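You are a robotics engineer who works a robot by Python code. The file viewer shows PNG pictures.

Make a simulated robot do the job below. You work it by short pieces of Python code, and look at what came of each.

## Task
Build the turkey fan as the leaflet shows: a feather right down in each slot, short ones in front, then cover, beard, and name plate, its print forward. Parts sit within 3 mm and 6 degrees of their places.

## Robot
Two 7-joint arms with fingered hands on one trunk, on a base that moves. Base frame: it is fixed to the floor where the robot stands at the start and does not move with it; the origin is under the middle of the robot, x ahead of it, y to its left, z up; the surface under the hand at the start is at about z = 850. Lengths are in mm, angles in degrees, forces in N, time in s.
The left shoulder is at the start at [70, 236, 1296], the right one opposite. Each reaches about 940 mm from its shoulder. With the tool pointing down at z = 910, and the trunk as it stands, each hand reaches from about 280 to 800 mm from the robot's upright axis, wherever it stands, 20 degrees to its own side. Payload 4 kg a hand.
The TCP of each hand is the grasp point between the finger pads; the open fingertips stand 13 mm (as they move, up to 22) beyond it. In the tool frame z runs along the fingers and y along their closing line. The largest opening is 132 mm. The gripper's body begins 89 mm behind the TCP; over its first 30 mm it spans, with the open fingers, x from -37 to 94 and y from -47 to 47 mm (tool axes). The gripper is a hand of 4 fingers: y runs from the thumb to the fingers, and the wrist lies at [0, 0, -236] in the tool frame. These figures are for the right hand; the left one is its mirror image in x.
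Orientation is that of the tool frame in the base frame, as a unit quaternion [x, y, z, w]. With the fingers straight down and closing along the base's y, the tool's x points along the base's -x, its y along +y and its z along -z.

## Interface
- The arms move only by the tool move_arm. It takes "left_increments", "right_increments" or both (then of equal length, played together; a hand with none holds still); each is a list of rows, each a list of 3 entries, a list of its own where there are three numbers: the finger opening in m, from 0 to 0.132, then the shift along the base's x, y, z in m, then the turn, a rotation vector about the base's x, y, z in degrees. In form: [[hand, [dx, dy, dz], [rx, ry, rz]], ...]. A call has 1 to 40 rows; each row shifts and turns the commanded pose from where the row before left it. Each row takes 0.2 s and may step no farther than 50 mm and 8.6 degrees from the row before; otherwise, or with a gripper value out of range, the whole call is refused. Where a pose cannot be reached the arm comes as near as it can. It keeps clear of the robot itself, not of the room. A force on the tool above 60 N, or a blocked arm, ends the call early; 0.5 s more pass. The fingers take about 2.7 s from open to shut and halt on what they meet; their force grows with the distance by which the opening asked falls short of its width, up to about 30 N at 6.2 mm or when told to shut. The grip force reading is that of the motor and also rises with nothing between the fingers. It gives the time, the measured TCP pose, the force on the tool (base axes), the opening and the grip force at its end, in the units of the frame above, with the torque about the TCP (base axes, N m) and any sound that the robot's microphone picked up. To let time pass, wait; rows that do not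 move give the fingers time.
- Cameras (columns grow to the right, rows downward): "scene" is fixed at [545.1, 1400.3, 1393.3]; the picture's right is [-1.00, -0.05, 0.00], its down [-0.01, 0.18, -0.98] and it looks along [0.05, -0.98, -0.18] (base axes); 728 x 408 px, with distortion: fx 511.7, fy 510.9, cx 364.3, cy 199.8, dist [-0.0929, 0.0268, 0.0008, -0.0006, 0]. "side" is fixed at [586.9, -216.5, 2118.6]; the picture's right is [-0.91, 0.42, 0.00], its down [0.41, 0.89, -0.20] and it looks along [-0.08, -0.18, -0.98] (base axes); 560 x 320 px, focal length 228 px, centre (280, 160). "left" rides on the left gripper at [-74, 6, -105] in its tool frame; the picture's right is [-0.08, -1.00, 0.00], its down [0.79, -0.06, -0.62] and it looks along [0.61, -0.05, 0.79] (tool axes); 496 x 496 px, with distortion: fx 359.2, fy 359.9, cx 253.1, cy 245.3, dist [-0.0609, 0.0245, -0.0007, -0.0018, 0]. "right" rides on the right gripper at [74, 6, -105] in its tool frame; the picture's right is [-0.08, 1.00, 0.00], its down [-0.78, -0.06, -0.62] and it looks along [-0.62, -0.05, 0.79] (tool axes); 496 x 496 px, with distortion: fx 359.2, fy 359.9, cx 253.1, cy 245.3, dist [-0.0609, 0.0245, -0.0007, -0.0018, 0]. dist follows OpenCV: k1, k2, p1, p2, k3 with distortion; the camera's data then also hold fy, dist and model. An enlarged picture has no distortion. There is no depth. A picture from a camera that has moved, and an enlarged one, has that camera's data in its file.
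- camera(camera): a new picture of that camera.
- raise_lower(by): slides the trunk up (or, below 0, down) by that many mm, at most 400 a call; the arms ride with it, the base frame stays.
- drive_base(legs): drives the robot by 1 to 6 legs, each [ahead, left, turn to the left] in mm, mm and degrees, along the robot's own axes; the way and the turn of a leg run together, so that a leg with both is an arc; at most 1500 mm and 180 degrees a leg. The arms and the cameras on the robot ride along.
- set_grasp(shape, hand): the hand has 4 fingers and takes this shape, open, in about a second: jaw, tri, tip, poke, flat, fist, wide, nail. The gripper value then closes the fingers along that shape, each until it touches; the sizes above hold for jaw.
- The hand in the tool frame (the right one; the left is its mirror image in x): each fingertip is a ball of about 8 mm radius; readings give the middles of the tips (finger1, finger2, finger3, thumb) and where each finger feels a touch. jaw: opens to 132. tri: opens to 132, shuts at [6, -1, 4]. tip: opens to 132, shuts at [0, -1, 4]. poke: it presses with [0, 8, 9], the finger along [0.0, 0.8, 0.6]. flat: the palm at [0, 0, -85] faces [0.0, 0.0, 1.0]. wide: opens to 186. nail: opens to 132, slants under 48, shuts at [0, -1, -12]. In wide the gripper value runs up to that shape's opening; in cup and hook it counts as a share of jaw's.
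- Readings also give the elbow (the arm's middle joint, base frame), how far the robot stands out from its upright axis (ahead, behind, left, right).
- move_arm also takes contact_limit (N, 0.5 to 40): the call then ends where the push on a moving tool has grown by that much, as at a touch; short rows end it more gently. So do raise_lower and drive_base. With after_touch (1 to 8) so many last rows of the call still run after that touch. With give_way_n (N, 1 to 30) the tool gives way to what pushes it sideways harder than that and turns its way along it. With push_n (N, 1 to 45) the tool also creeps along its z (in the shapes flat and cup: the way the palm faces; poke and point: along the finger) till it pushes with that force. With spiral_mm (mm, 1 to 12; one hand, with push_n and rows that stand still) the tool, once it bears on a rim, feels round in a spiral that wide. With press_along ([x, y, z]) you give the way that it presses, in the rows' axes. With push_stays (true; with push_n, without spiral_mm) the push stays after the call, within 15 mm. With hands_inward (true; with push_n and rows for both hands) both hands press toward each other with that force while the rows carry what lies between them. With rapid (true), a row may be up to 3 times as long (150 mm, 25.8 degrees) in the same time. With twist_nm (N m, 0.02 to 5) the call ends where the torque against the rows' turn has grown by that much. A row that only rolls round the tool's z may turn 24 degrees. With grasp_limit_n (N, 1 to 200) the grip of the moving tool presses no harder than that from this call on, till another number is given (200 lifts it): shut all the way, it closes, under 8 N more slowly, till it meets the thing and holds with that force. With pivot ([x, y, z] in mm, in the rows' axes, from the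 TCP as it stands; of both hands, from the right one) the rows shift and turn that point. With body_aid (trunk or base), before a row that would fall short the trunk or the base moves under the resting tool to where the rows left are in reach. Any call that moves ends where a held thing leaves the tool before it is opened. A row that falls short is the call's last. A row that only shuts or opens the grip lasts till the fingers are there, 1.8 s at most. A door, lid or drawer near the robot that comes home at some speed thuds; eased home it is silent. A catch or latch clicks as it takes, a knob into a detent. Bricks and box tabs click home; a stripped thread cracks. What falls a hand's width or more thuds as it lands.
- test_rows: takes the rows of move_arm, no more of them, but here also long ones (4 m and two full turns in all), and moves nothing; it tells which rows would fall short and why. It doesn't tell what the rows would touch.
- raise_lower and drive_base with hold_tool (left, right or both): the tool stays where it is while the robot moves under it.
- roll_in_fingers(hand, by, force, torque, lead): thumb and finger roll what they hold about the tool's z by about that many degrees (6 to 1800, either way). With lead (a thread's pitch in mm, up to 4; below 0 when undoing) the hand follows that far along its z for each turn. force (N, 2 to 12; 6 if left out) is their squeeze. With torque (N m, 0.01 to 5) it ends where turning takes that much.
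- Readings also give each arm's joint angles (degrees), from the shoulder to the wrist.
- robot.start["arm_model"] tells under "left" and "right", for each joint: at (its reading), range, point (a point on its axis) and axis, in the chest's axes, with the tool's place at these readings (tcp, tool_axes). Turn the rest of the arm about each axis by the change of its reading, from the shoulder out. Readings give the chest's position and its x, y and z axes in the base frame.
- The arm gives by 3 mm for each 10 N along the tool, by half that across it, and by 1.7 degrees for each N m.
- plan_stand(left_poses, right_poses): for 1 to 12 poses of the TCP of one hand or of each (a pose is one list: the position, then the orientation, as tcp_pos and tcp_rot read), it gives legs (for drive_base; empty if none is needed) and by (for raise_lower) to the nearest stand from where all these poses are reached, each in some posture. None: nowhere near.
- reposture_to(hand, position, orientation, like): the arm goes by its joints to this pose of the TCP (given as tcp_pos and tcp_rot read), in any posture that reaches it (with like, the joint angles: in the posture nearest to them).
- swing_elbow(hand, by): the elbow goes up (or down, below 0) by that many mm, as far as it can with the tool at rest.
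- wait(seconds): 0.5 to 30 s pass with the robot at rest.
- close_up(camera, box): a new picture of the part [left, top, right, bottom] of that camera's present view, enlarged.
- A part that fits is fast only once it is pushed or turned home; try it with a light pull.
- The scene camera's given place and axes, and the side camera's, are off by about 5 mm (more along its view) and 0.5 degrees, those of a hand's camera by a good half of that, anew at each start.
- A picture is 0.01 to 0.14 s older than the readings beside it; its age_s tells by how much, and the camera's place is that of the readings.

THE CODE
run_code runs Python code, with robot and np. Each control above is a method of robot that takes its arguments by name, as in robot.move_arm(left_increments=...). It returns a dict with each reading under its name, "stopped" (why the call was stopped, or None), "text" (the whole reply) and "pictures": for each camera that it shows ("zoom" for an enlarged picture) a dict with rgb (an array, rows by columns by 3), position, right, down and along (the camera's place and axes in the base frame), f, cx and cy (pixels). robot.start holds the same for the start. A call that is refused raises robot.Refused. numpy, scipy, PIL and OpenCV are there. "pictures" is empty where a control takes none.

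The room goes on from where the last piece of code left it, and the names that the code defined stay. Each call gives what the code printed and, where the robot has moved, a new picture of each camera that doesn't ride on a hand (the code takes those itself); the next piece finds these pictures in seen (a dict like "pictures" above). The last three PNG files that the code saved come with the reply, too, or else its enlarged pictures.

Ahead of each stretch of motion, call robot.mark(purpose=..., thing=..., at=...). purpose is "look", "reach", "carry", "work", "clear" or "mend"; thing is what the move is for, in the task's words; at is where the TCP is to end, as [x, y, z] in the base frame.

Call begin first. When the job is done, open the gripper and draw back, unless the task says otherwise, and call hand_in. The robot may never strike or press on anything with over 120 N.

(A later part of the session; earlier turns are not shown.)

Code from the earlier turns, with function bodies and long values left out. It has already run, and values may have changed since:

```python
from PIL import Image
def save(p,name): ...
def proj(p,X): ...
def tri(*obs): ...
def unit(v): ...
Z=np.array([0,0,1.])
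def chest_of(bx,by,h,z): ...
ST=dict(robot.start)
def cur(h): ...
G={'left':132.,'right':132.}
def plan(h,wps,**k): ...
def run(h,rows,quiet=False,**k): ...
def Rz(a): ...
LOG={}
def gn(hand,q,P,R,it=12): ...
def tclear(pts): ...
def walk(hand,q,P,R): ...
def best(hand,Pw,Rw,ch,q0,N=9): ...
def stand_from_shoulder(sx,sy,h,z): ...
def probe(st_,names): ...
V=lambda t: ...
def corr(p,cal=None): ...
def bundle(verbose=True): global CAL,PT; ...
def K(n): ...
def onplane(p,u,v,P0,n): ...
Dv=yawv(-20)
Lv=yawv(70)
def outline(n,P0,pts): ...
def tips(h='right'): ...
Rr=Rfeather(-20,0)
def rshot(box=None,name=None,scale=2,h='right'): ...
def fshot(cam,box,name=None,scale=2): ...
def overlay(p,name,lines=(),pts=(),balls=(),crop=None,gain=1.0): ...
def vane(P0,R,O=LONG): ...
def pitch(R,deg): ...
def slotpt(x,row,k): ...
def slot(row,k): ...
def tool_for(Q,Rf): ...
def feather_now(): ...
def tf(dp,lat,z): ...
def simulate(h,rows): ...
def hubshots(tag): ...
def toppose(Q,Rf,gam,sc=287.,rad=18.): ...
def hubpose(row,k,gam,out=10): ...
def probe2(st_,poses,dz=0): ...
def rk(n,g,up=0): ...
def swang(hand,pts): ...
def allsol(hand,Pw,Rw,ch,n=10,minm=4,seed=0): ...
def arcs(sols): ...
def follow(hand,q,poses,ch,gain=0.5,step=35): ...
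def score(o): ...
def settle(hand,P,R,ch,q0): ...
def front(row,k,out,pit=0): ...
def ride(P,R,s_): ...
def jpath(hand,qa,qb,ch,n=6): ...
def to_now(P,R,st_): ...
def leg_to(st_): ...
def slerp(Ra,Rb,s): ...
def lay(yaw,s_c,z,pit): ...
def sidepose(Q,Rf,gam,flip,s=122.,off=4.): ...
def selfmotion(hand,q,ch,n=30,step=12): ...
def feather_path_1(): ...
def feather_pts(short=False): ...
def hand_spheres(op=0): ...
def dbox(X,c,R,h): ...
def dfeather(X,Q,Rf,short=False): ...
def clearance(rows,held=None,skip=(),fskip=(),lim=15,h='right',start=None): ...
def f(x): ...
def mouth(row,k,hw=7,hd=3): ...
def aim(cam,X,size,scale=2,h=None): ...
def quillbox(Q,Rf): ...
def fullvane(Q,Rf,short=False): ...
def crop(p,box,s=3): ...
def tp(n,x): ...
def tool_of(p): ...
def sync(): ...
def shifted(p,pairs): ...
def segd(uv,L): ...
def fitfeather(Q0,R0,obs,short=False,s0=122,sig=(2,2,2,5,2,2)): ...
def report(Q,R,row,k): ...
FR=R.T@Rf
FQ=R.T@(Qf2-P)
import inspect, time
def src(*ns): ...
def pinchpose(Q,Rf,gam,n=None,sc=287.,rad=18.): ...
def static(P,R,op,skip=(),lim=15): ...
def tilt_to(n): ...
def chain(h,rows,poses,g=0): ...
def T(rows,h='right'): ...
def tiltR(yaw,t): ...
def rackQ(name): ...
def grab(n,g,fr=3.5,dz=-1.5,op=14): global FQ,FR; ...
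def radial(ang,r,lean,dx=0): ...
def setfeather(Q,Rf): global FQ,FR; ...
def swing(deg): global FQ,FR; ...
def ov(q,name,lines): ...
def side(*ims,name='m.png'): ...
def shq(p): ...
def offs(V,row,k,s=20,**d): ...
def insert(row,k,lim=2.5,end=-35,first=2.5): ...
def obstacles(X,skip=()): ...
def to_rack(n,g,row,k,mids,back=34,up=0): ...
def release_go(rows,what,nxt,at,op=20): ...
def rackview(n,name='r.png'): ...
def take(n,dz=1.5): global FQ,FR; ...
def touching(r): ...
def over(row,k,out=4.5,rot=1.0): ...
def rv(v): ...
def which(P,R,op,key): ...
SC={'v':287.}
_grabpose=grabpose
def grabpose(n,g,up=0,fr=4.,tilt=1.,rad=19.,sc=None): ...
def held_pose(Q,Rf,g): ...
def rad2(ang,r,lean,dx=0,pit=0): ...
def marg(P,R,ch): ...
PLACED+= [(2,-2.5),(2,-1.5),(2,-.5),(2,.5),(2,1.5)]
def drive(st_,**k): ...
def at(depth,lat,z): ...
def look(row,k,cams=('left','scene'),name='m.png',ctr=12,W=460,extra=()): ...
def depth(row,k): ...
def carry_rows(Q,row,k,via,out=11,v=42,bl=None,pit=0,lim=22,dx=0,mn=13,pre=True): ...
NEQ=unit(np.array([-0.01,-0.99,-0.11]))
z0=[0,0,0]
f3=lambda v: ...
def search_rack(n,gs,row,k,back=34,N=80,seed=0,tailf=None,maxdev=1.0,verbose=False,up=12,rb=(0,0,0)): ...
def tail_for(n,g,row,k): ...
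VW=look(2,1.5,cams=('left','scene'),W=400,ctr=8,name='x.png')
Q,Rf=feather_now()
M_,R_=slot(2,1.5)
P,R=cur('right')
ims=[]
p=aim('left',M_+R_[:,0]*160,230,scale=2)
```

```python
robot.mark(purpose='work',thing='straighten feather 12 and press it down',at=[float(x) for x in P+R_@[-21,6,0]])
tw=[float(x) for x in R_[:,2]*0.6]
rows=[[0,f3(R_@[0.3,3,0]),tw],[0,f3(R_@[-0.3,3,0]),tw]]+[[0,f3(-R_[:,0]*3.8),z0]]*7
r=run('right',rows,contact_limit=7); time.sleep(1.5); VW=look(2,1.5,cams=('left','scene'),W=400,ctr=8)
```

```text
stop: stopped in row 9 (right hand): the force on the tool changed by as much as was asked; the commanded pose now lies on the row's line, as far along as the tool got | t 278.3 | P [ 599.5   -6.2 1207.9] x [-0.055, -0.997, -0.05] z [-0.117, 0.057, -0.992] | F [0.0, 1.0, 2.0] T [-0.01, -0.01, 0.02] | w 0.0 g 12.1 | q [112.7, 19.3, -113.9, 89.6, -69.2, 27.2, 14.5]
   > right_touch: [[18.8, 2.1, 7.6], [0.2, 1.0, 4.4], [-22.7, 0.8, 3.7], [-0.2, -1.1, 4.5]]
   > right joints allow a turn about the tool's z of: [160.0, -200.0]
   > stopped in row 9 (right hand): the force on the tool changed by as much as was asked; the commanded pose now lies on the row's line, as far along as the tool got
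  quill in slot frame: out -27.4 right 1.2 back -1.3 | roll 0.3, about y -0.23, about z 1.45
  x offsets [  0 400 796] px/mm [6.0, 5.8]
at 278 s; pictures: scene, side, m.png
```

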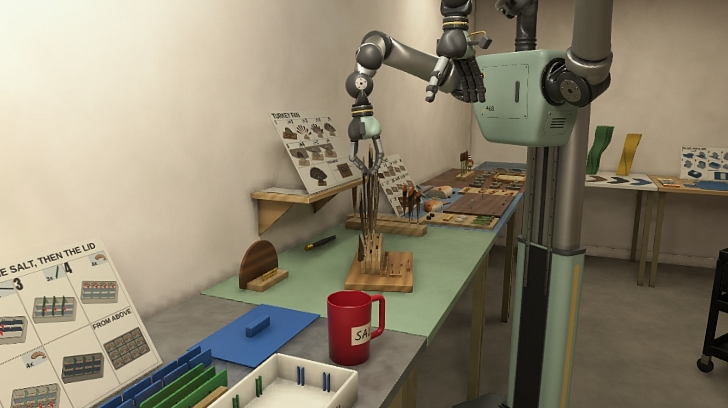

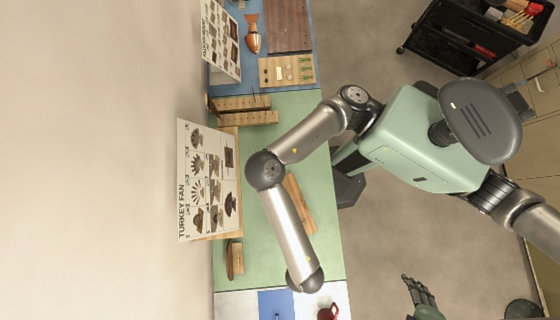

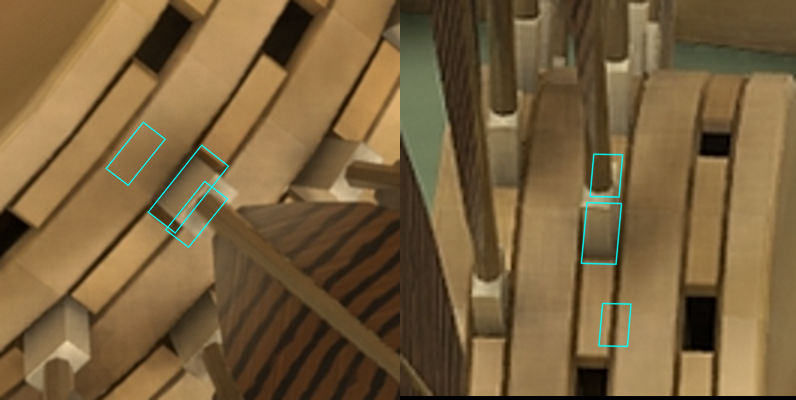

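```python
PLACED.append((2,1.5)); RAD={'v':13.}
def grabpose(n,g,up=0,fr=4.,tilt=1.,rad=None,sc=None):
    P,R=_grabpose(n,g,up,fr,tilt,RAD['v'] if rad is None else rad,SC['v'] if sc is None else sc); return P,R
def held_pose(Q,Rf,g): return pinchpose(Q,Rf,g,n=NEQ,rad=RAD['v'],sc=SC['v'])
for g in (30,35,40): print(g,[static(*held_pose(*front(2,2.5,o),g),op,lim=30) for o,op in((10,0),(-26,0),(-26,18))])
g=37
for h in (30,40,50,60):
    print(h,[(lat,round(marg(*held_pose(*front(2,2.5,12),g),chest_of(*tf(150,lat,0)[:2],h,1456)))) for lat in (-180,-130,-80,-30,20,70)])
```

```text
30 [{(1, 2): 25.5}, {(1, 3): 27.0, (1, 2): 12.6}, {(1, 3): 28.3, (1, 2): 13.9}]
35 [{(1, 2): 24.5}, {(1, 3): 28.6, (1, 2): 9.9}, {(1, 3): 28.9, (1, 2): 11.7}]
40 [{(1, 2): 23.7}, {(1, 2): 7.3, (2, 1.5): 20.7}, {(1, 3): 29.6, (1, 2): 9.4, (2, 1.5): 20.7}]
30 [(-180, -9), (-130, -9), (-80, -8), (-30, 4), (20, 13), (70, 18)]
40 [(-180, -9), (-130, 0), (-80, 12), (-30, 15), (20, 16), (70, 17)]
50 [(-180, -9), (-130, 10), (-80, 13), (-30, 14), (20, 14), (70, 14)]
60 [(-180, 8), (-130, 11), (-80, 11), (-30, 11), (20, 10), (70, 13)]
at 278 s; pictures: none, as the robot has not moved
```

```python
b=tf(150,-75,0); ST2=(float(b[0]),float(b[1]),48.,1456)
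def tail_for(n,g,row,k):
    Pg,Rg=grabpose(n,g,up=-1.5,fr=3); out=[(Pg,Rg),(Pg+Z*42,Rg),held_pose(at(760,-495,910),Rr,g),held_pose(at(690,-370,925),Rr,g)]
    return out+[to_now(*held_pose(*rad2(35,135,38,-85),g),ST2)]+[to_now(*held_pose(*front(row,k,o),g),ST2) for o in (12,-28)]
print(to_now(*held_pose(*rad2(35,135,38,-85),g),ST2)[0],leg_to(ST2))
g,rows=search_rack('A6',[36],2,2.5,N=30,back=80,up=62,rb=(-4,0,0),verbose=True)
if rows is not None:
    release_go(rows,'long feather 12','long feather 13',grabpose('A6',g)[0]); time.sleep(1.5); rackview('A6'); print(cur('right')[0]-grabpose('A6',g,up=34)[0])
    LOG['B3']=rshot(); LOG['B3z']=rshot([150,0,350,200],None,2)
```

```text
[ 543.51 -161.89 1248.43] [89.12056075488269, 61.525706363741804, 17.2]
  clash {('hand', (1, 1)): (1.3, 1), ('hand', (2, 1.5)): (7.7, 1), ('hand', (2, 0.5)): (10.9, 6), ('hand', (1, 0)): (10.4, 8), ('hand', 'A6'): (6.5, 24)}
  clash {('hand', (1, 1)): (1.3, 1), ('hand', (2, 1.5)): (7.7, 1), ('hand', 'A6'): (6.5, 24)}
  clash {('hand', (1, 1)): (1.3, 1), ('hand', (2, 1.5)): (7.7, 1), ('hand', 'A6'): (6.5, 24)}
  clash {('hand', (1, 1)): (1.3, 1), ('hand', (2, 1.5)): (7.7, 1), ('hand', (2, 0.5)): (8.6, 6), ('hand', (1, 0)): (8.0, 8), ('hand', 'A6'): (6.5, 24)}
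  clash {('hand', (1, 1)): (1.3, 1), ('hand', (2, 1.5)): (7.7, 1), ('hand', (2, 0.5)): (12.8, 6), ('hand', (1, 0)): (12.5, 8), ('hand', 'A6'): (6.5, 24)}
  clash {('hand', (1, 1)): (1.3, 1), ('hand', (2, 1.5)): (7.7, 1), ('hand', 'A6'): (6.5, 24)}
  clash {('hand', (1, 1)): (1.3, 1), ('hand', (2, 1.5)): (7.7, 1), ('hand', 'A6'): (6.5, 24)}
  clash {('hand', (1, 1)): (1.3, 1), ('hand', (2, 1.5)): (7.7, 1), ('hand', (1, 0)): (12.3, 8), ('hand', 'A6'): (6.5, 24)}
  clash {('hand', (1, 1)): (1.3, 1), ('hand', (2, 1.5)): (7.7, 1), ('hand', (2, 0.5)): (13.9, 6), ('hand', 'A6'): (6.5, 24)}
  clash {('hand', (1, 1)): (1.3, 1), ('hand', (2, 1.5)): (7.7, 1), ('hand', 'A6'): (6.5, 24)}
  clash {('hand', (1, 1)): (1.3, 1), ('hand', (2, 1.5)): (7.7, 1), ('hand', (2, 0.5)): (10.2, 6), ('hand', (1, 0)): (7.1, 8), ('hand', 'A6'): (6.5, 24)}
  clash {('hand', (1, 1)): (1.3, 1), ('hand', (2, 1.5)): (7.7, 1), ('hand', (2, 0.5)): (13.0, 6), ('hand', (1, 0)): (9.7, 7), ('hand', 'leaflet'): (5.9, 18), ('hand', 'A6'): (6.5, 24)}
  clash {('hand', (1, 1)): (1.3, 1), ('hand', (2, 1.5)): (7.7, 1), ('hand', (2, 0.5)): (10.0, 6), ('hand', (1, 0)): (10.0, 8), ('hand', 'A6'): (6.5, 24)}
  clash {('hand', (1, 1)): (1.2, 1), ('hand', (2, 1.5)): (7.7, 1), ('hand', (1, 0)): (13.7, 7), ('hand', 'leaflet'): (8.1, 18), ('hand', 'A6'): (6.5, 24)}
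  clash {('hand', (1, 1)): (1.3, 1), ('hand', (2, 1.5)): (7.7, 1), ('hand', 'leaflet'): (8.4, 18), ('hand', 'A6'): (6.5, 24)}
  clash {('hand', (1, 1)): (1.2, 1), ('hand', (2, 1.5)): (7.7, 1), ('hand', 'A6'): (6.5, 24)}
  clash {('hand', (1, 1)): (1.2, 1), ('hand', (2, 1.5)): (7.7, 1), ('hand', 'A6'): (6.5, 24)}
  clash {('hand', (1, 1)): (1.2, 1), ('hand', (2, 1.5)): (7.7, 1), ('hand', (1, 0)): (13.1, 8), ('hand', 'A6'): (6.5, 24)}
  clash {('hand', (1, 1)): (1.3, 1), ('hand', (2, 1.5)): (7.7, 1), ('hand', (2, 0.5)): (10.5, 6), ('hand', (1, 0)): (6.0, 7), ('hand', 'leaflet'): (-7.0, 18), ('hand', 'A6'): (6.5, 24)}
  clash {('hand', (1, 1)): (1.3, 1), ('hand', (2, 1.5)): (7.7, 1), ('hand', (2, 0.5)): (11.0, 6), ('hand', (1, 0)): (8.2, 8), ('hand', 'A6'): (6.5, 24)}
  clash {('hand', (1, 1)): (1.2, 1), ('hand', (2, 1.5)): (7.7, 1), ('hand', 'A6'): (6.5, 24)}
  clash {('hand', (1, 1)): (1.2, 1), ('hand', (2, 1.5)): (7.7, 1), ('hand', 'leaflet'): (10.2, 18), ('hand', 'A6'): (6.5, 24)}
  clash {('hand', (1, 1)): (1.2, 1), ('hand', (2, 1.5)): (7.7, 1), ('hand', 'A6'): (6.5, 24)}
  clash {('hand', (1, 1)): (1.2, 1), ('hand', (2, 1.5)): (7.7, 1), ('hand', 'A6'): (6.5, 24)}
  clash {('hand', (1, 1)): (1.2, 1), ('hand', (2, 1.5)): (7.7, 1), ('hand', (2, 0.5)): (11.6, 6), ('hand', (1, 0)): (9.5, 7), ('hand', 'leaflet'): (-11.7, 18), ('hand', 'A6'): (6.5, 24)}
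  clash {('hand', (1, 1)): (1.2, 1), ('hand', (2, 1.5)): (7.7, 1), ('hand', 'leaflet'): (10.4, 18), ('hand', 'A6'): (6.5, 24)}
  clash {('hand', (1, 1)): (1.2, 1), ('hand', (2, 1.5)): (7.7, 1), ('hand', 'A6'): (6.5, 24)}
  clash {('hand', (1, 1)): (1.3, 1), ('hand', (2, 1.5)): (7.7, 1), ('hand', (2, 0.5)): (13.1, 6), ('hand', (1, 0)): (10.6, 7), ('hand', 'A6'): (6.5, 24)}
  clash {('hand', (1, 1)): (1.2, 1), ('hand', (2, 1.5)): (7.7, 1), ('hand', 'A6'): (6.5, 25)}
  clash {('hand', (1, 1)): (1.2, 1), ('hand', (2, 1.5)): (7.7, 1), ('hand', (2, 0.5)): (13.8, 6), ('hand', 'A6'): (6.5, 24)}
none
at 278 s; pictures: none, as the robot has not moved
```

```python
def search_rack(n,gs,row,k,back=34,N=80,seed=0,tailf=None,maxdev=1.0,verbose=False,up=12,rb=(0,0,0),dirn=None,op=20):
    P0,R0=sync(); rng=np.random.default_rng(seed); G['right']=op; C=[]
    for i in range(N):
        g=gs[i%len(gs)]; sc=maxdev*(i//len(gs))/(N//len(gs)); C.append((g,rng.uniform(-1,1,3)*[90,0,50]*sc*1.5,rng.uniform(-1,1,3)*[22,8,15]*sc*1.5+rb,rng.uniform(.35,.65)))
    def mk(g,dp,dr,f):
        Pg,Rg=grabpose(n,g,fr=3.2); A=P0+(-R0[:,2] if dirn is None else dirn)*back; B=Pg+Z*75+Lv*35*np.sign((P0-Pg)@Lv)-Dv*10
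        wps=[(A,R0,op,24),(A+(B-A)*f+dp+Z*up,rv(dr)@slerp(R0,Rg,f),18),(B,Rg,14),(Pg+Z*40,Rg,14)]
        return plan('right',wps,v=45,w=8,blend=[25,150,50])
    for g,dp,dr,f in C:
        rows=mk(g,dp,dr,f); c=clearance(rows,lim=16)
        if any(v[0]<(4 if key[1] in(n,PLACED[-1]) else 1 if v[1]<2 else 7 if v[1]<4 else 14) for key,v in c.items()):
            if verbose: print('  clash',c)
            continue
        tl=(tailf or tail_for)(n,g,row,k); t=T(chain('right',rows,tl))
        if verbose: print(g,dp.round(0),dr.round(0),t[:110])
        if 'every' not in t: continue
        if all('every' in T(chain('right',mk(g,dp+s*np.array([8,0,5]),dr+s*np.array([2,-1,1]),f),tl)) for s in(1,-1)):
            print('found',g,dp.round(0),dr.round(0),round(f,2),t,c,static(*grabpose(n,g,up=-1.5,fr=3),14)); return g,rows
    G['right']=0; print('none'); return None,None
dirn=unit(Z+slot(2,1.5)[1][:,0]*0.8); P0,R0=sync(); print([static(P0+dirn*s,R0,16,lim=12) for s in (0,10,20,40)])
g,rows=search_rack('A6',[36],2,2.5,N=14,back=85,up=70,rb=(-4,0,0),verbose=True,dirn=dirn,op=16)
```

```text
[{(1, 1): 1.3, (2, 1.5): 6.3}, {(1, 1): 3.5, (2, 1.5): 6.3}, {(1, 1): 6.6, (2, 1.5): 6.5}, {}]
36 [ 0. -0. -0.] [-4.  0.  0.] 31 rows: right SHORT: row 12, 13, 14, 15, 16, 17, 18, 19, 20, 21, 22, 23, 24, 25, 26, 27, 28, 29 (row 12: join
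36 [4. 0. 5.] [-3. -1.  1.] 31 rows: right SHORT: row 12, 13, 14, 15, 16, 17, 18, 19, 20, 21, 22, 23, 24, 25, 26, 27, 28, 29 (row 12: join
36 [ 9. -0.  8.] [-4. -1. -0.] 31 rows: right SHORT: row 12, 13, 14, 15, 16, 17, 18, 19, 20, 21, 22, 23, 24, 25, 26, 27, 28, 29 (row 12: join
36 [-22.   0.   5.] [-2. -1.  5.] 31 rows: right SHORT: row 12, 13, 14, 15, 16, 17, 18, 19, 20, 21, 22, 23, 24, 25, 26, 27, 28, 29 (row 12: join
36 [14.  0.  8.] [-6. -3.  3.] 31 rows: right SHORT: row 12, 13, 14, 15, 16, 17, 18, 19, 20, 21, 22, 23, 24, 25, 26, 27, 28, 29 (row 12: join
36 [-18.  -0.  21.] [ 6. -1.  1.] 31 rows: right SHORT: row 12, 13, 14, 15, 16, 17, 18, 19, 20, 21, 22, 23, 24, 25, 26, 27, 28, 29 (row 12: join
36 [11. -0. -7.] [ 7. -3.  2.] 31 rows: right SHORT: row 12, 13, 14, 15, 16, 17, 18, 19, 20, 21, 22, 23, 24, 25, 26, 27, 28, 29 (row 12: join
  clash {('hand', (1, 1)): (2.4, 1), ('hand', (2, 1.5)): (6.3, 1), ('hand', 'leaflet'): (13.7, 18), ('hand', 'A6'): (11.0, 24)}
36 [ -8.   0. -23.] [-21.  -1.  -8.] 31 rows: right SHORT: row 13, 14, 15, 16, 17, 18, 19, 20, 21, 22, 23, 24, 25, 26, 27, 28, 29 (row 13: joint 3,
36 [14. -0. 17.] [-17.   7.  -4.] 31 rows: right SHORT: row 12, 13, 14, 15, 16, 17, 18, 19, 20, 21, 22, 23, 24, 25, 26, 27, 28, 29 (row 12: join
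  clash {('hand', (1, 1)): (2.4, 1), ('hand', (2, 1.5)): (6.3, 1), ('hand', (2, 0.5)): (14.5, 7), ('hand', (1, 0)): (12.1, 8), ('hand', 'A6'): (11.0, 24)}
  clash {('hand', (1, 1)): (2.3, 1), ('hand', (2, 1.5)): (6.3, 1), ('hand', 'leaflet'): (-12.6, 19), ('hand', 'A6'): (11.0, 25)}
36 [-20.   0.  27.] [20. -8.  9.] 31 rows: right SHORT: row 29, 30, 31 (row 29: joint 4, 5 at its end ; short by 240.0 mm and 21.0 degrees; alt 
  clash {('hand', (1, 1)): (2.4, 1), ('hand', (2, 1.5)): (6.3, 1), ('hand', 'leaflet'): (-11.5, 18), ('hand', 'A6'): (11.0, 25)}
none
at 278 s; pictures: scene, side
```

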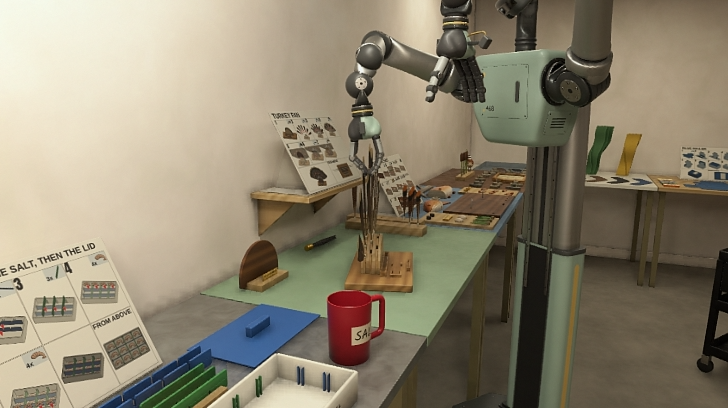

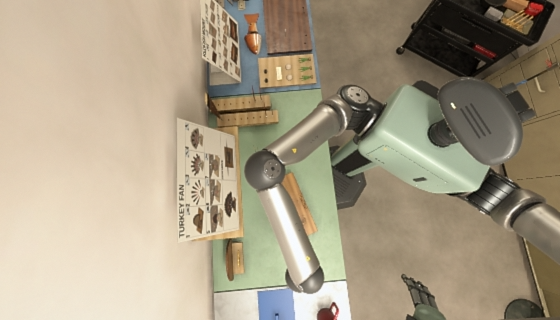

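```python
g=36; Pg,Rg=grabpose('A6',g,fr=3.2); G['right']=16; good=[]
for x1,z1,tl in [(520,1270,38),(530,1290,45),(560,1310,45),(590,1320,48),(560,1300,55),(510,1240,35)]:
    wps=[(P0+dirn*52,R0,16,24),(np.array([x1,-150.,z1]),tiltR(-5,tl*.85),16),(np.array([x1,-450.,z1-25]),tiltR(-14,tl),14),(Pg+Z*70+Lv*25-Dv*35,Rg,14),(Pg+Z*40,Rg,14)]
    rows=plan('right',wps,v=45,w=8,blend=[25,120,120,50]); t=T(chain('right',rows,tail_for('A6',g,2,2.5))); print(x1,z1,tl,t[:150],clearance(rows,lim=20)); good.append(rows)
G['right']=0
```

```text
520 1270 38 30 rows: right SHORT: row 7, 8, 9, 10, 11, 12, 13, 14, 15, 16, 17, 18, 19, 20, 21, 22, 23, 24, 25, 26, 27, 28, 29, 30 (row 7: joint 4 at its end ; sho {('hand', (1, 1)): (2.4, 1), ('hand', (2, 1.5)): (6.3, 1), ('hand', (2, 0.5)): (10.7, 5), ('hand', 'A6'): (11.0, 23)}
530 1290 45 31 rows: right SHORT: row 8, 9, 10, 11, 12, 13, 14, 15, 16, 17, 18, 19, 20, 21, 22, 23, 24, 25, 26, 27, 28, 29, 30, 31 (row 8: joint 4 at its end ; sh {('hand', (1, 1)): (2.3, 1), ('hand', (2, 1.5)): (6.3, 1), ('hand', (2, 0.5)): (12.7, 6), ('hand', 'A6'): (11.0, 24)}
560 1310 45 30 rows: right SHORT: row 28, 29, 30 (row 28: joint 4, 5 at its end ; short by 240.0 mm and 21.0 degrees; alt posture; ) {('hand', (1, 1)): (2.4, 1), ('hand', (2, 1.5)): (6.3, 1), ('hand', (2, 0.5)): (12.4, 6), ('hand', 'A6'): (11.0, 23)}
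590 1320 48 31 rows: right SHORT: row 29, 30, 31 (row 29: joint 4, 5 at its end ; short by 240.0 mm and 21.0 degrees; alt posture; ) {('hand', (1, 1)): (2.3, 1), ('hand', (2, 1.5)): (6.3, 1), ('hand', (2, 0.5)): (14.1, 5), ('hand', 'A6'): (11.0, 24)}
560 1300 55 31 rows: right SHORT: row 29, 30, 31 (row 29: joint 4, 5 at its end ; short by 240.0 mm and 21.0 degrees; alt posture; ) {('hand', (1, 1)): (2.4, 1), ('hand', (2, 1.5)): (6.3, 1), ('hand', (2, 0.5)): (6.3, 7), ('hand', (2, -0.5)): (11.6, 10), ('hand', 'A6'): (11.0, 24)}
510 1240 35 30 rows: right SHORT: row 7, 8, 9, 10, 11, 12, 13, 14, 15, 16, 17, 18, 19, 20, 21, 22, 23, 24, 25, 26, 27, 28, 29, 30 (row 7: joint 4 at its end ; sho {('hand', (1, 1)): (2.4, 1), ('hand', (2, 1.5)): (6.3, 1), ('hand', (2, 0.5)): (4.0, 5), ('hand', 'A6'): (11.0, 23)}
at 278 s; pictures: scene, side
```

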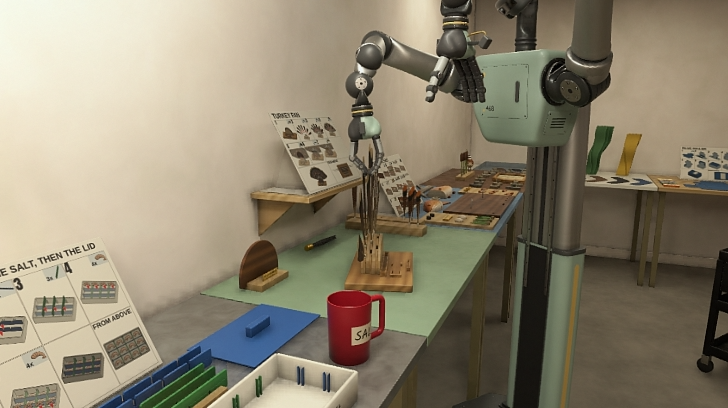

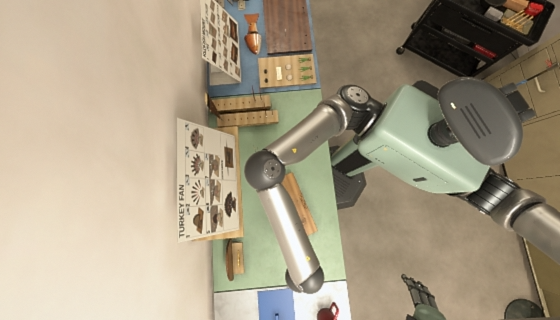

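```python
rows=good[3]
base_=[(Pg,Rg),(Pg+Z*42,Rg),held_pose(at(760,-495,910),Rr,g),held_pose(at(695,-370,925),Rr,g)]
for nm,mid in [('a',[held_pose(*rad2(-25,135,6,-72),g),to_now(*held_pose(*rad2(45,130,48,-55),g),ST2)]),
               ('b',[to_now(*held_pose(*rad2(10,135,10,-70),g),ST2),to_now(*held_pose(*rad2(45,130,48,-50),g),ST2)]),
               ('c',[to_now(*held_pose(*rad2(30,135,20,-60),g),ST2),to_now(*held_pose(*rad2(45,130,48,-50),g),ST2)]),
               ('d',[to_now(*held_pose(*rad2(30,135,0,-55),g),ST2),to_now(*held_pose(*rad2(45,130,30,-50),g),ST2)])]:
    G['right']=16; print(nm,[m[0].round(0) for m in mid],T(chain('right',rows,base_+mid+[to_now(*held_pose(*front(2,2.5,o),g),ST2) for o in (12,-28)]))[:200]); G['right']=0
print(ST['chest position'])
```

```text
a [array([ 534., -216., 1317.]), array([ 590., -121., 1195.])] 32 rows: every row is in reach
b [array([ 494., -345., 1325.]), array([ 595., -122., 1195.])] 32 rows: right SHORT: row 29, 30, 31, 32 (row 29: joint 4, 5 at its end ; short by 99.0 mm and 3.0 degrees; alt posture; )
c [array([ 535., -258., 1298.]), array([ 595., -122., 1195.])] 32 rows: right SHORT: row 29, 30, 31, 32 (row 29: joint 4, 5 at its end ; short by 136.0 mm and 8.0 degrees; alt posture; )
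d [array([ 505., -358., 1312.]), array([ 569., -193., 1252.])] 32 rows: right SHORT: row 29, 30, 31, 32 (row 29: joint 4 at its end ; short by 68.0 mm and 0.0 degrees; alt posture; )
[90.5, -224.5, 1458.7]
at 278 s; pictures: scene, side
```

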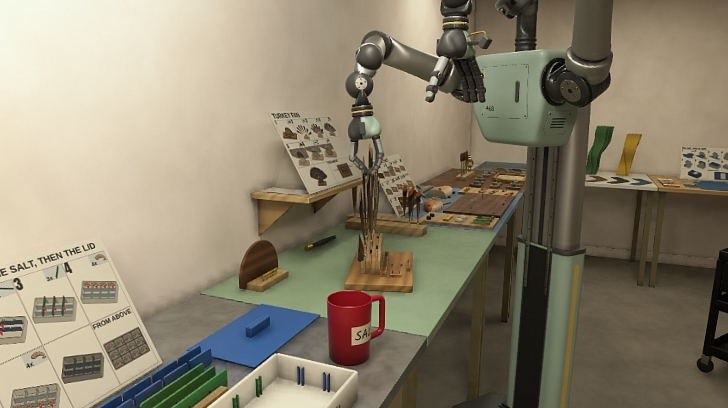

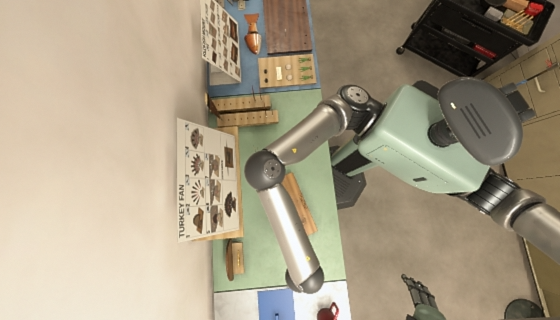

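```python
G['right']=16
release_go(rows,'long feather 12','long feather 13',grabpose('A6',g)[0],op=16); time.sleep(1.5); rackview('A6'); print(cur('right')[0]-grabpose('A6',g,up=40)[0])
LOG['B3']=rshot(); LOG['B3z']=rshot([150,0,350,200],None,2)
p=aim('side',rackQ('A6')+Z*200,94,scale=1); ov(corr(p),'s.png',[fullvane(rackQ('A6'),Rr)])
```

```text
stop: None | t 285.7 | P [ 684.4 -793.7 1199.3] x [-0.277, -0.76, -0.588] z [0.183, 0.559, -0.809] | F [0.4, -0.2, 0.6] T [0.01, 0.01, 0.01] | w 15.2 g 0.0 | q [21.4, 105.3, -70.4, 44.6, -54.4, 79.2, -78.3]
   > right joints allow a turn about the tool's z of: [270.0, -200.0]
[ 0.65  1.01 -0.17]
at 286 s; pictures: scene, side, r.png, s.png
```

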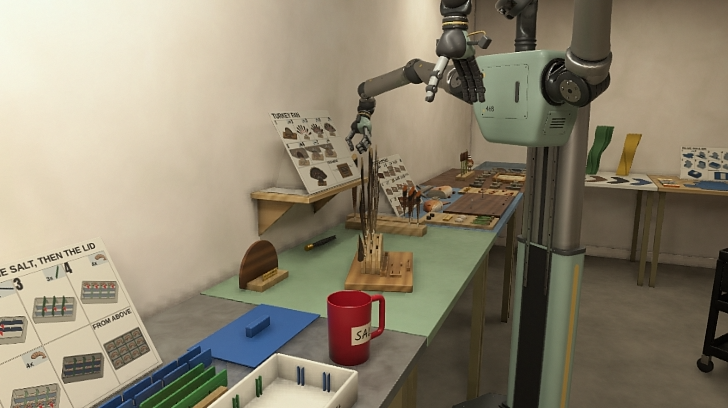

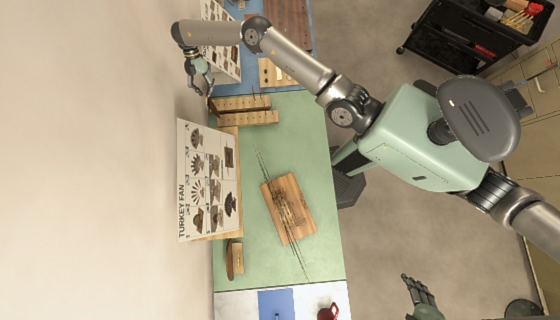

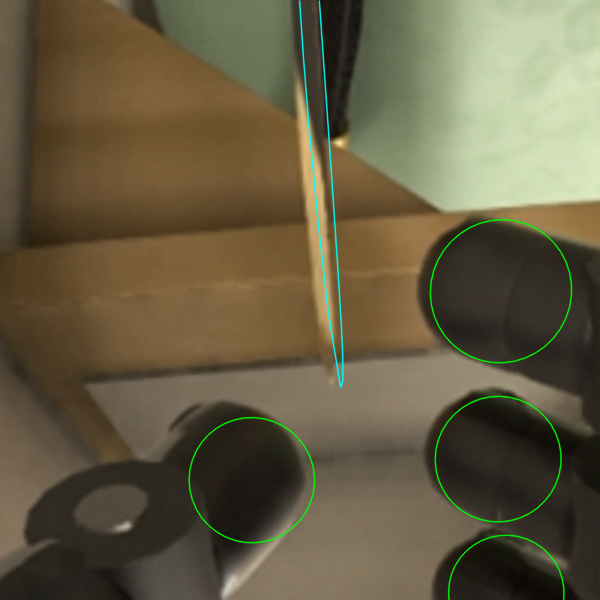

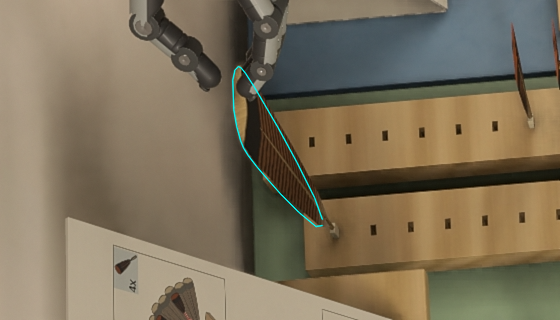

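```python
P,R=sync(); Pg,Rg=grabpose('A6',g,fr=1.5,up=-1.5); Pg=Pg+Lv*1.0
rows=plan('right',[(Pg+Z*30,Rg,14,14),(Pg,Rg,14,14)],v=14,w=4,acc=8,blend=4)
robot.mark(purpose='reach',thing='long feather 13',at=[float(x) for x in Pg]); r=run('right',rows+[[0,z0,z0]],grasp_limit_n=10)
NEQ=unit(np.array([-0.01,-0.99,-0.10])); Q=take('A6',dz=1.0); P,R=cur('right')
wps=[(P+Z*20,R,0,14),(P+Z*44,R,0,20)]+[(*tool_for(*x),0) for x in [(at(760,-495,910),Rr),(at(695,-370,925),Rr),rad2(-22,135,6,-74)]]
rows=plan('right',wps,v=42,w=7,acc=9,blend=[8,10,70,70])
print(clearance(rows[2:],held=(FQ,FR,False),lim=25,start=(*simulate('right',rows)[1],0)))
print(T(chain('right',rows,[to_now(*tool_for(*x),ST2) for x in (rad2(48,125,50,-45),front(2,2.5,10),front(2,2.5,-28))])))
def sweep(st_,P,R,held=None,n=8,op=0,lim=40):
    bx,by,h=ST['robot x, y, heading']; lg=leg_to(st_); res={}
    for s in np.linspace(0,1,n):
        t=np.radians(lg[2])*s; d=(V(t)@np.array(lg[:2])*s) if abs(t)>1e-4 else np.array(lg[:2])*s; b=np.array([bx,by,0])+Rz(h)@[d[0],d[1],0]
        Rm=Rz(lg[2]*s); Pi=Rm@(P-[bx,by,0])+b; Ri=Rm@R
        for k_,v in clearance([[op/1000,z0,z0]],held=held,lim=lim,start=(Pi,Ri,op)).items(): res[k_]=min(res.get(k_,999),v[0])
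    return res,Pi
print(sweep(ST2,*simulate('right',rows)[-1],held=(FQ,FR,False)))
```

```text
stop: None | t 288.0 | P [ 687.5 -794.8 1155.9] x [-0.277, -0.76, -0.588] z [0.18, 0.56, -0.809] | F [-0.4, -0.4, -0.1] T [0.02, 0.05, -0.02] | w 0.0 g 9.9 | q [24.3, 99.8, -73.8, 40.1, -53.7, 78.1, -79.6]
   > right_touch: [[23.0, 0.9, 5.1], [-0.7, -0.3, 5.9], [-23.2, -0.8, 5.2], [-0.4, -2.4, 4.0]]
   > right joints allow a turn about the tool's z of: [260.0, -190.0]
{('feather', 'rackA'): (7.0, 1)}
25 rows: every row is in reach
({}, array([ 537.52,   25.33, 1316.49]))
at 288 s; pictures: scene, side
```

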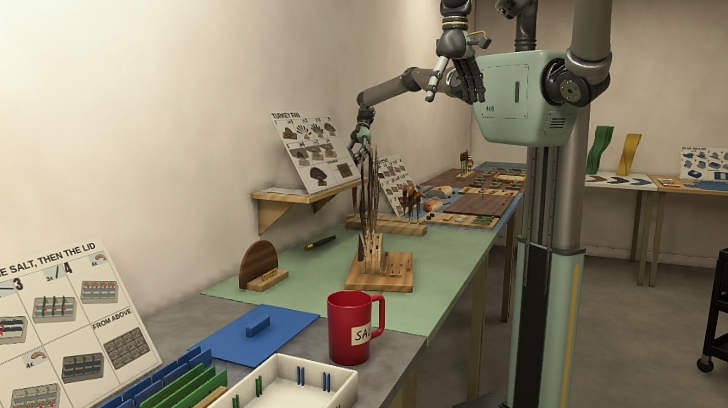

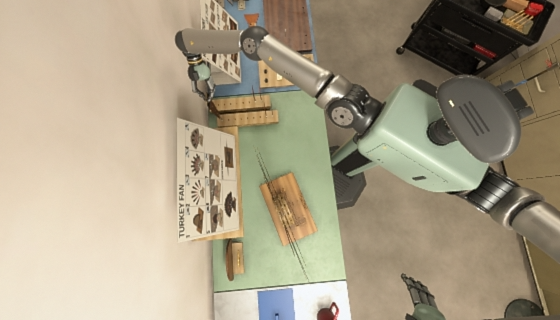

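```python
robot.mark(purpose='carry',thing='long feather 13',at=[float(x) for x in tool_for(*front(2,2.5,-25))[0]])
run('right',rows); r=drive(ST2); time.sleep(1.0); sync()
M_,R_=front(2,2.5,10)
rows=plan('right',[(*tool_for(*rad2(48,128,50,-45)),0),(*tool_for(M_+R_[:,2]*1,R_),0,18)],v=36,w=6,acc=8,blend=[30])
c=clearance(rows,held=(FQ,FR,False),lim=22); t=T(chain('right',rows,[tool_for(*front(2,2.5,-28))])); print(c,t)
if 'every' in t and min(v[0] for v in c.values())>7:
    run('right',rows); time.sleep(2); VW=look(2,2.5,cams=('left','scene','side'),W=440,ctr=14,extra=[(3,1.5)])
```

```text
stop: None | t 293.7 | P [ 532.  -208.6 1316.4] x [-0.05, -0.862, -0.504] z [-0.082, 0.507, -0.858] | F [0.2, -0.5, -0.6] T [-0.02, 0.02, 0.0] | w 0.0 g 9.7 | q [103.6, 79.2, -73.8, 139.6, -74.3, 26.0, 13.8]
   > right_touch: [[23.5, 0.6, 4.0], [0.0, -0.3, 4.7], [-22.7, -0.5, 3.9], [-0.1, -1.5, 3.3]]
   > right joints allow a turn about the tool's z of: [150.0, -180.0]
stop: None | t 295.7 | P [ 536.2   27.4 1315.5] x [0.208, -0.84, -0.501] z [-0.228, 0.456, -0.86] | F [-0.4, -0.4, 0.0] T [-0.02, -0.03, -0.02] | w 0.0 g 10.1 | q [103.6, 79.3, -73.7, 139.7, -74.3, 26.1, 13.9]
   > right_touch: [[23.0, 0.6, 4.4], [0.0, -0.2, 4.8], [-23.0, 0.2, 3.8], [-0.1, -1.2, 4.1]]
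  base [120.1, -125.0, 48.0] [119.9, -120.9, 1456.3]
{('feather', 'hub'): (9.0, 14), ('feather', (1, 3)): (15.5, 14), ('feather', (1, 2)): (15.5, 14)} 15 rows: every row is in reach
stop: None | t 299.6 | P [ 608.2  129.9 1125.3] x [-0.054, -0.944, 0.325] z [-0.116, -0.318, -0.941] | F [0.9, 0.4, -0.2] T [0.01, 0.0, -0.01] | w 0.0 g 10.1 | q [110.1, 16.2, -132.3, 83.7, -72.5, 35.9, 21.1]
   > right_touch: [[23.0, 0.9, 4.1], [-0.4, 0.9, 5.0], [-23.2, -0.3, 4.1], [0.1, -0.8, 3.7]]
   > right joints allow a turn about the tool's z of: [150.0, -200.0]
  quill in slot frame: out 7.6 right -2.8 back 2.2 | roll 0.0, about y -0.23, about z 0.21
  x offsets [   0  440  878 1318] px/mm [4.9, 5.8, 5.7]
at 300 s; pictures: scene, side, m.png
```

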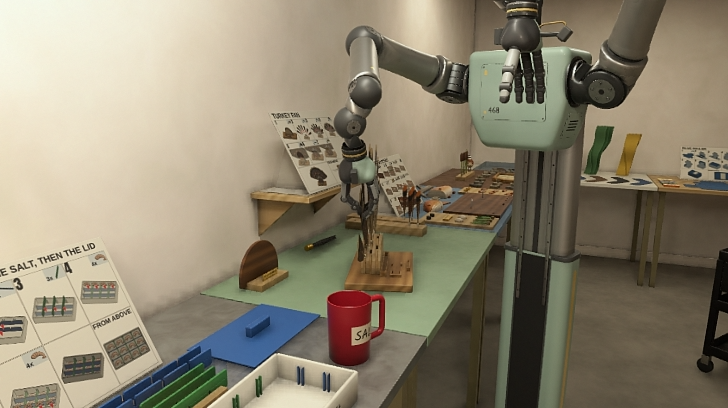

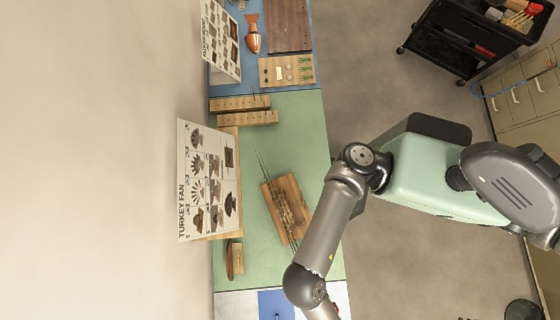

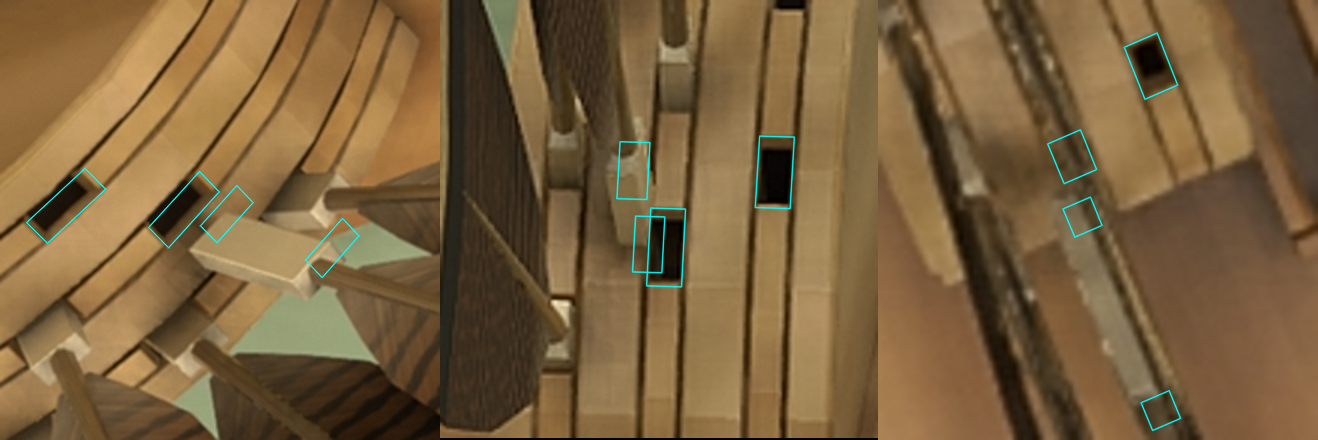

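```python
offs(VW,2,2.5,s=10,left=(-10,23),scene=(-14,-24),side=(-15,-1))
over(2,2.5,3.5); time.sleep(2); VW=look(2,2.5,cams=('left','scene'),W=520,ctr=14)
```

```text
offset [0.6 4.1 2.1] res [ 0.7  0.2  0.5 -0.1 -0.  -0.5]
  quill in slot frame: out 8.1 right 1.3 back 4.3 | roll 0.0, about y 0.17, about z -0.57
  quill in slot frame: out 3.3 right 2.2 back 0.7 | roll 0.1, about y 0.10, about z -0.28
  x offsets [   0  516 1036] px/mm [7.4, 7.7]
at 300 s; pictures: scene, side, m.png
```

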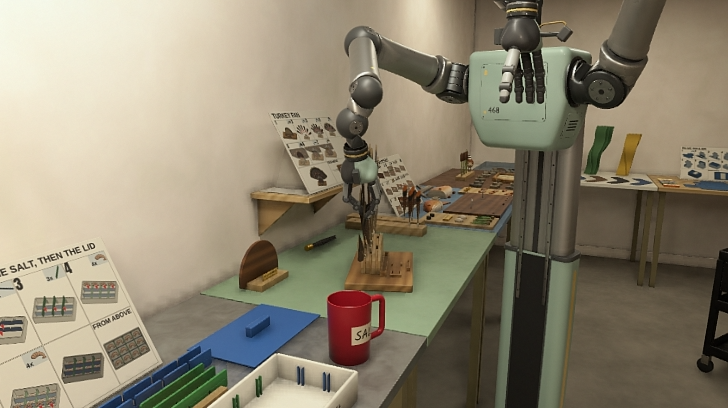

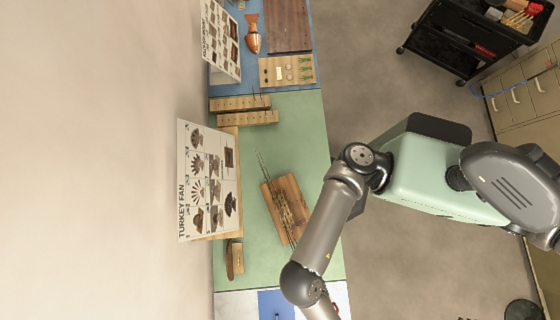

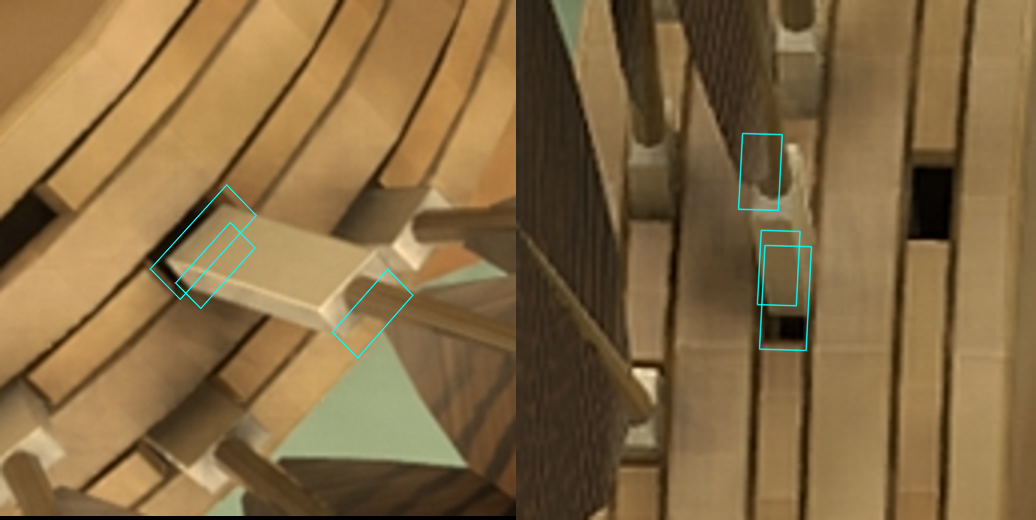

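```python
offs(VW,2,2.5,s=10,left=(-10,-21),scene=(12,10))
r=insert(2,2.5,lim=6,end=-34,first=2); time.sleep(1.5); VW=look(2,2.5,cams=('left','scene'),W=400,ctr=8)
```

```text
offset [-1.4 -1.1 -1.9] res [0.1 0.4 0.4 0.3]
  quill in slot frame: out 1.8 right 1.2 back -1.2 | roll 0.1, about y -0.26, about z -0.07
stop: stopped in row 10 (right hand): the force on the tool changed by as much as was asked; the commanded pose now lies on the row's line, as far along as the tool got | t 303.2 | P [ 602.7  101.3 1105.9] x [-0.054, -0.946, 0.319] z [-0.117, -0.311, -0.943] | F [0.4, 1.7, 0.1] T [0.01, 0.0, 0.0] | w 0.0 g 9.7 | q [109.2, 21.3, -131.6, 90.6, -70.6, 30.8, 24.0]
   > right_touch: [[23.6, 0.8, 4.4], [-0.2, -0.2, 4.1], [-23.4, 0.0, 4.5], [0.2, -1.1, 3.8]]
   > right joints allow a turn about the tool's z of: [150.0, -200.0]
   > stopped in row 10 (right hand): the force on the tool changed by as much as was asked; the commanded pose now lies on the row's line, as far along as the tool got
  quill in slot frame: out -28.6 right 0.2 back 0.1 | roll -0.0, about y -0.21, about z 0.06
  quill in slot frame: out -28.6 right 0.2 back 0.1 | roll -0.0, about y -0.21, about z 0.06
  x offsets [  0 400 796] px/mm [4.9, 5.8]
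at 303 s; pictures: scene, side, m.png
```

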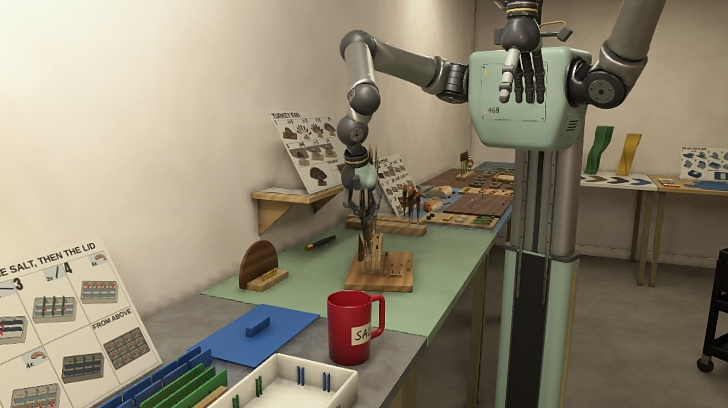

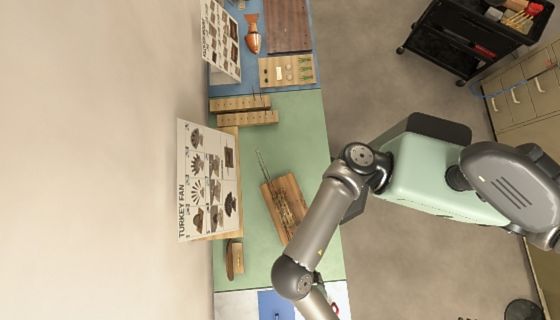

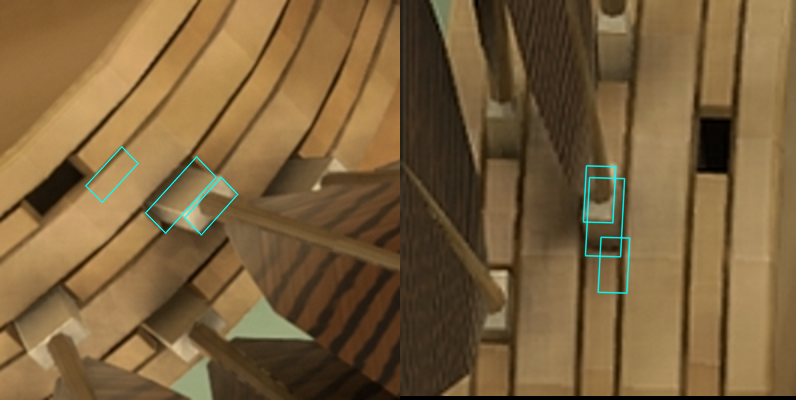

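```python
PLACED.append((2,2.5))
side(*[np.array(Image.fromarray(LOG[n]['rgb']).resize((496,496))) for n in ('B1z','B2z')],LOG['B1']['rgb'],name='m.png')
p=aim('scene',np.array([810,-500,862.]),121,scale=2); LOG['Cb']=p; save(crop(p,(300,150,1156,650),1),'c.png')
print([ (n,LOG[n]['cam'],LOG[n]['rgb'].shape) for n in ('R1','C4','L6','L9','L11','L15','L1','L5','C1','S1','L2','L3','L4','L7','L8')])
```

```text
[('R1', 'right', (992, 992, 3)), ('C4', 'scene', (818, 1456, 3)), ('L6', 'left', (992, 992, 3)), ('L9', 'left', (992, 992, 3)), ('L11', 'left', (992, 992, 3)), ('L15', 'left', (992, 992, 3)), ('L1', 'left', (992, 992, 3)), ('L5', 'left', (992, 992, 3)), ('C1', 'scene', (818, 1456, 3)), ('S1', 'side', (640, 1120, 3)), ('L2', 'left', (992, 992, 3)), ('L3', 'left', (992, 992, 3)), ('L4', 'left', (992, 992, 3)), ('L7', 'left', (992, 992, 3)), ('L8', 'left', (496, 496, 3))]
at 303 s; pictures: m.png, c.png
```

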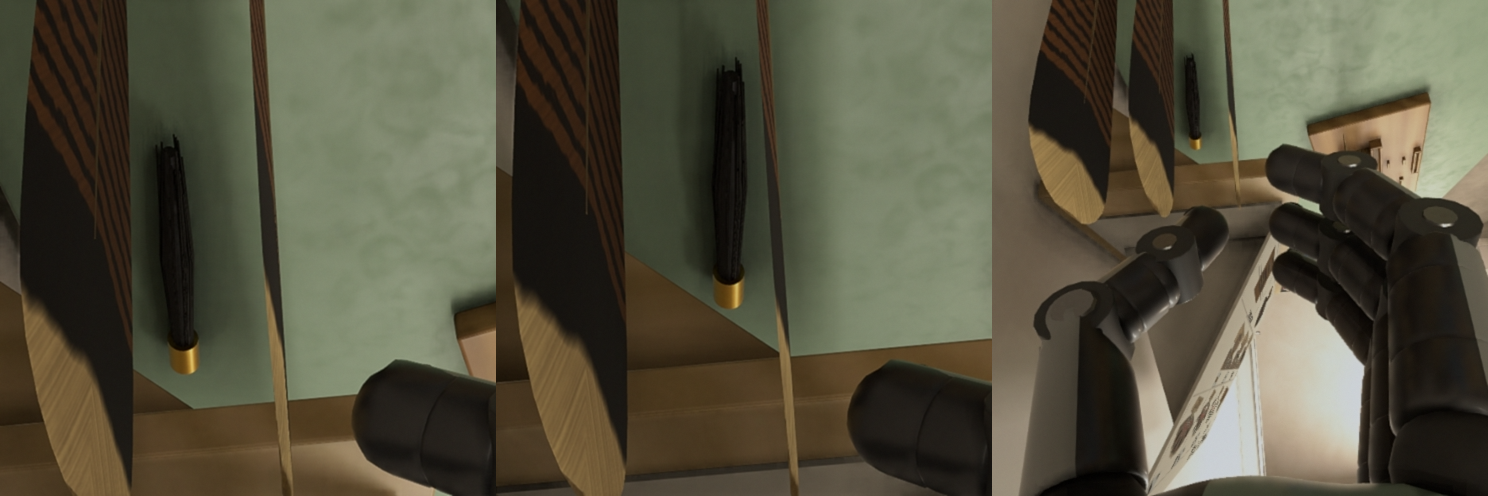

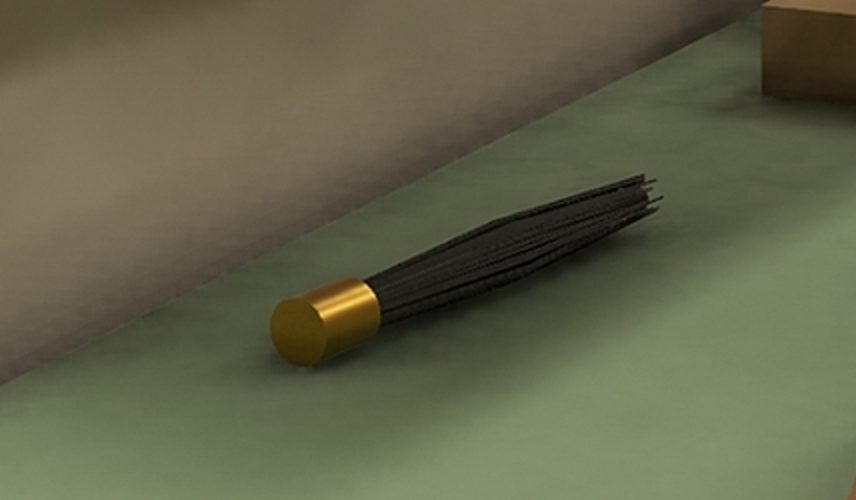

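```python
b1,b2,cb=corr(LOG['B1z']),corr(LOG['B2z']),corr(LOG['Cb'])
tfi=lambda X:np.array([X@Dv,X@Lv,X[2]]).round(1)
cap,e=tri((b1,185*2,363*2),(b2,(730-496)*2,297*2),(cb,299+300,332+150)); print('cap end',cap,tfi(cap),e)
cap2,e=tri((b1,184*2,342*2),(b2,(729-496)*2,275*2),(cb,354+300,310+150)); print('cap inner',cap2,tfi(cap2),e)
tip,e=tri((b1,168*2,150*2),(b2,(731-496)*2,72*2),(cb,645+300,195+150)); print('tip',tip,tfi(tip),e)
print('cap dia',70*np.linalg.norm(cap-cb['position'])/cb['f'],'body',62*np.linalg.norm(cap-cb['position'])/cb['f'],np.linalg.norm(tip-cap))
p=aim('scene',tf(897,240,915),121,scale=2); LOG['Cc']=p; save(crop(p,(250,50,1200,770),1),'c.png')
p=aim('left',tf(897,240,915),110,scale=2); LOG['Lc']=p; save(p,'l.png')
```

```text
cap end [ 841.25 -412.87  861.78] [ 931.7 -100.2  861.8] [1.9, 1.0, 1.0]
cap inner [ 828.5  -436.64  862.69] [ 927.9 -126.9  862.7] [1.8, 0.1, 1.9]
tip [ 751.98 -581.81  862.21] [ 905.6 -289.5  862.2] [2.1, 0.3, 1.8]
cap dia 21.8911894936251 body 19.38933926578223 191.07960246371067
at 303 s; pictures: c.png, l.png
```

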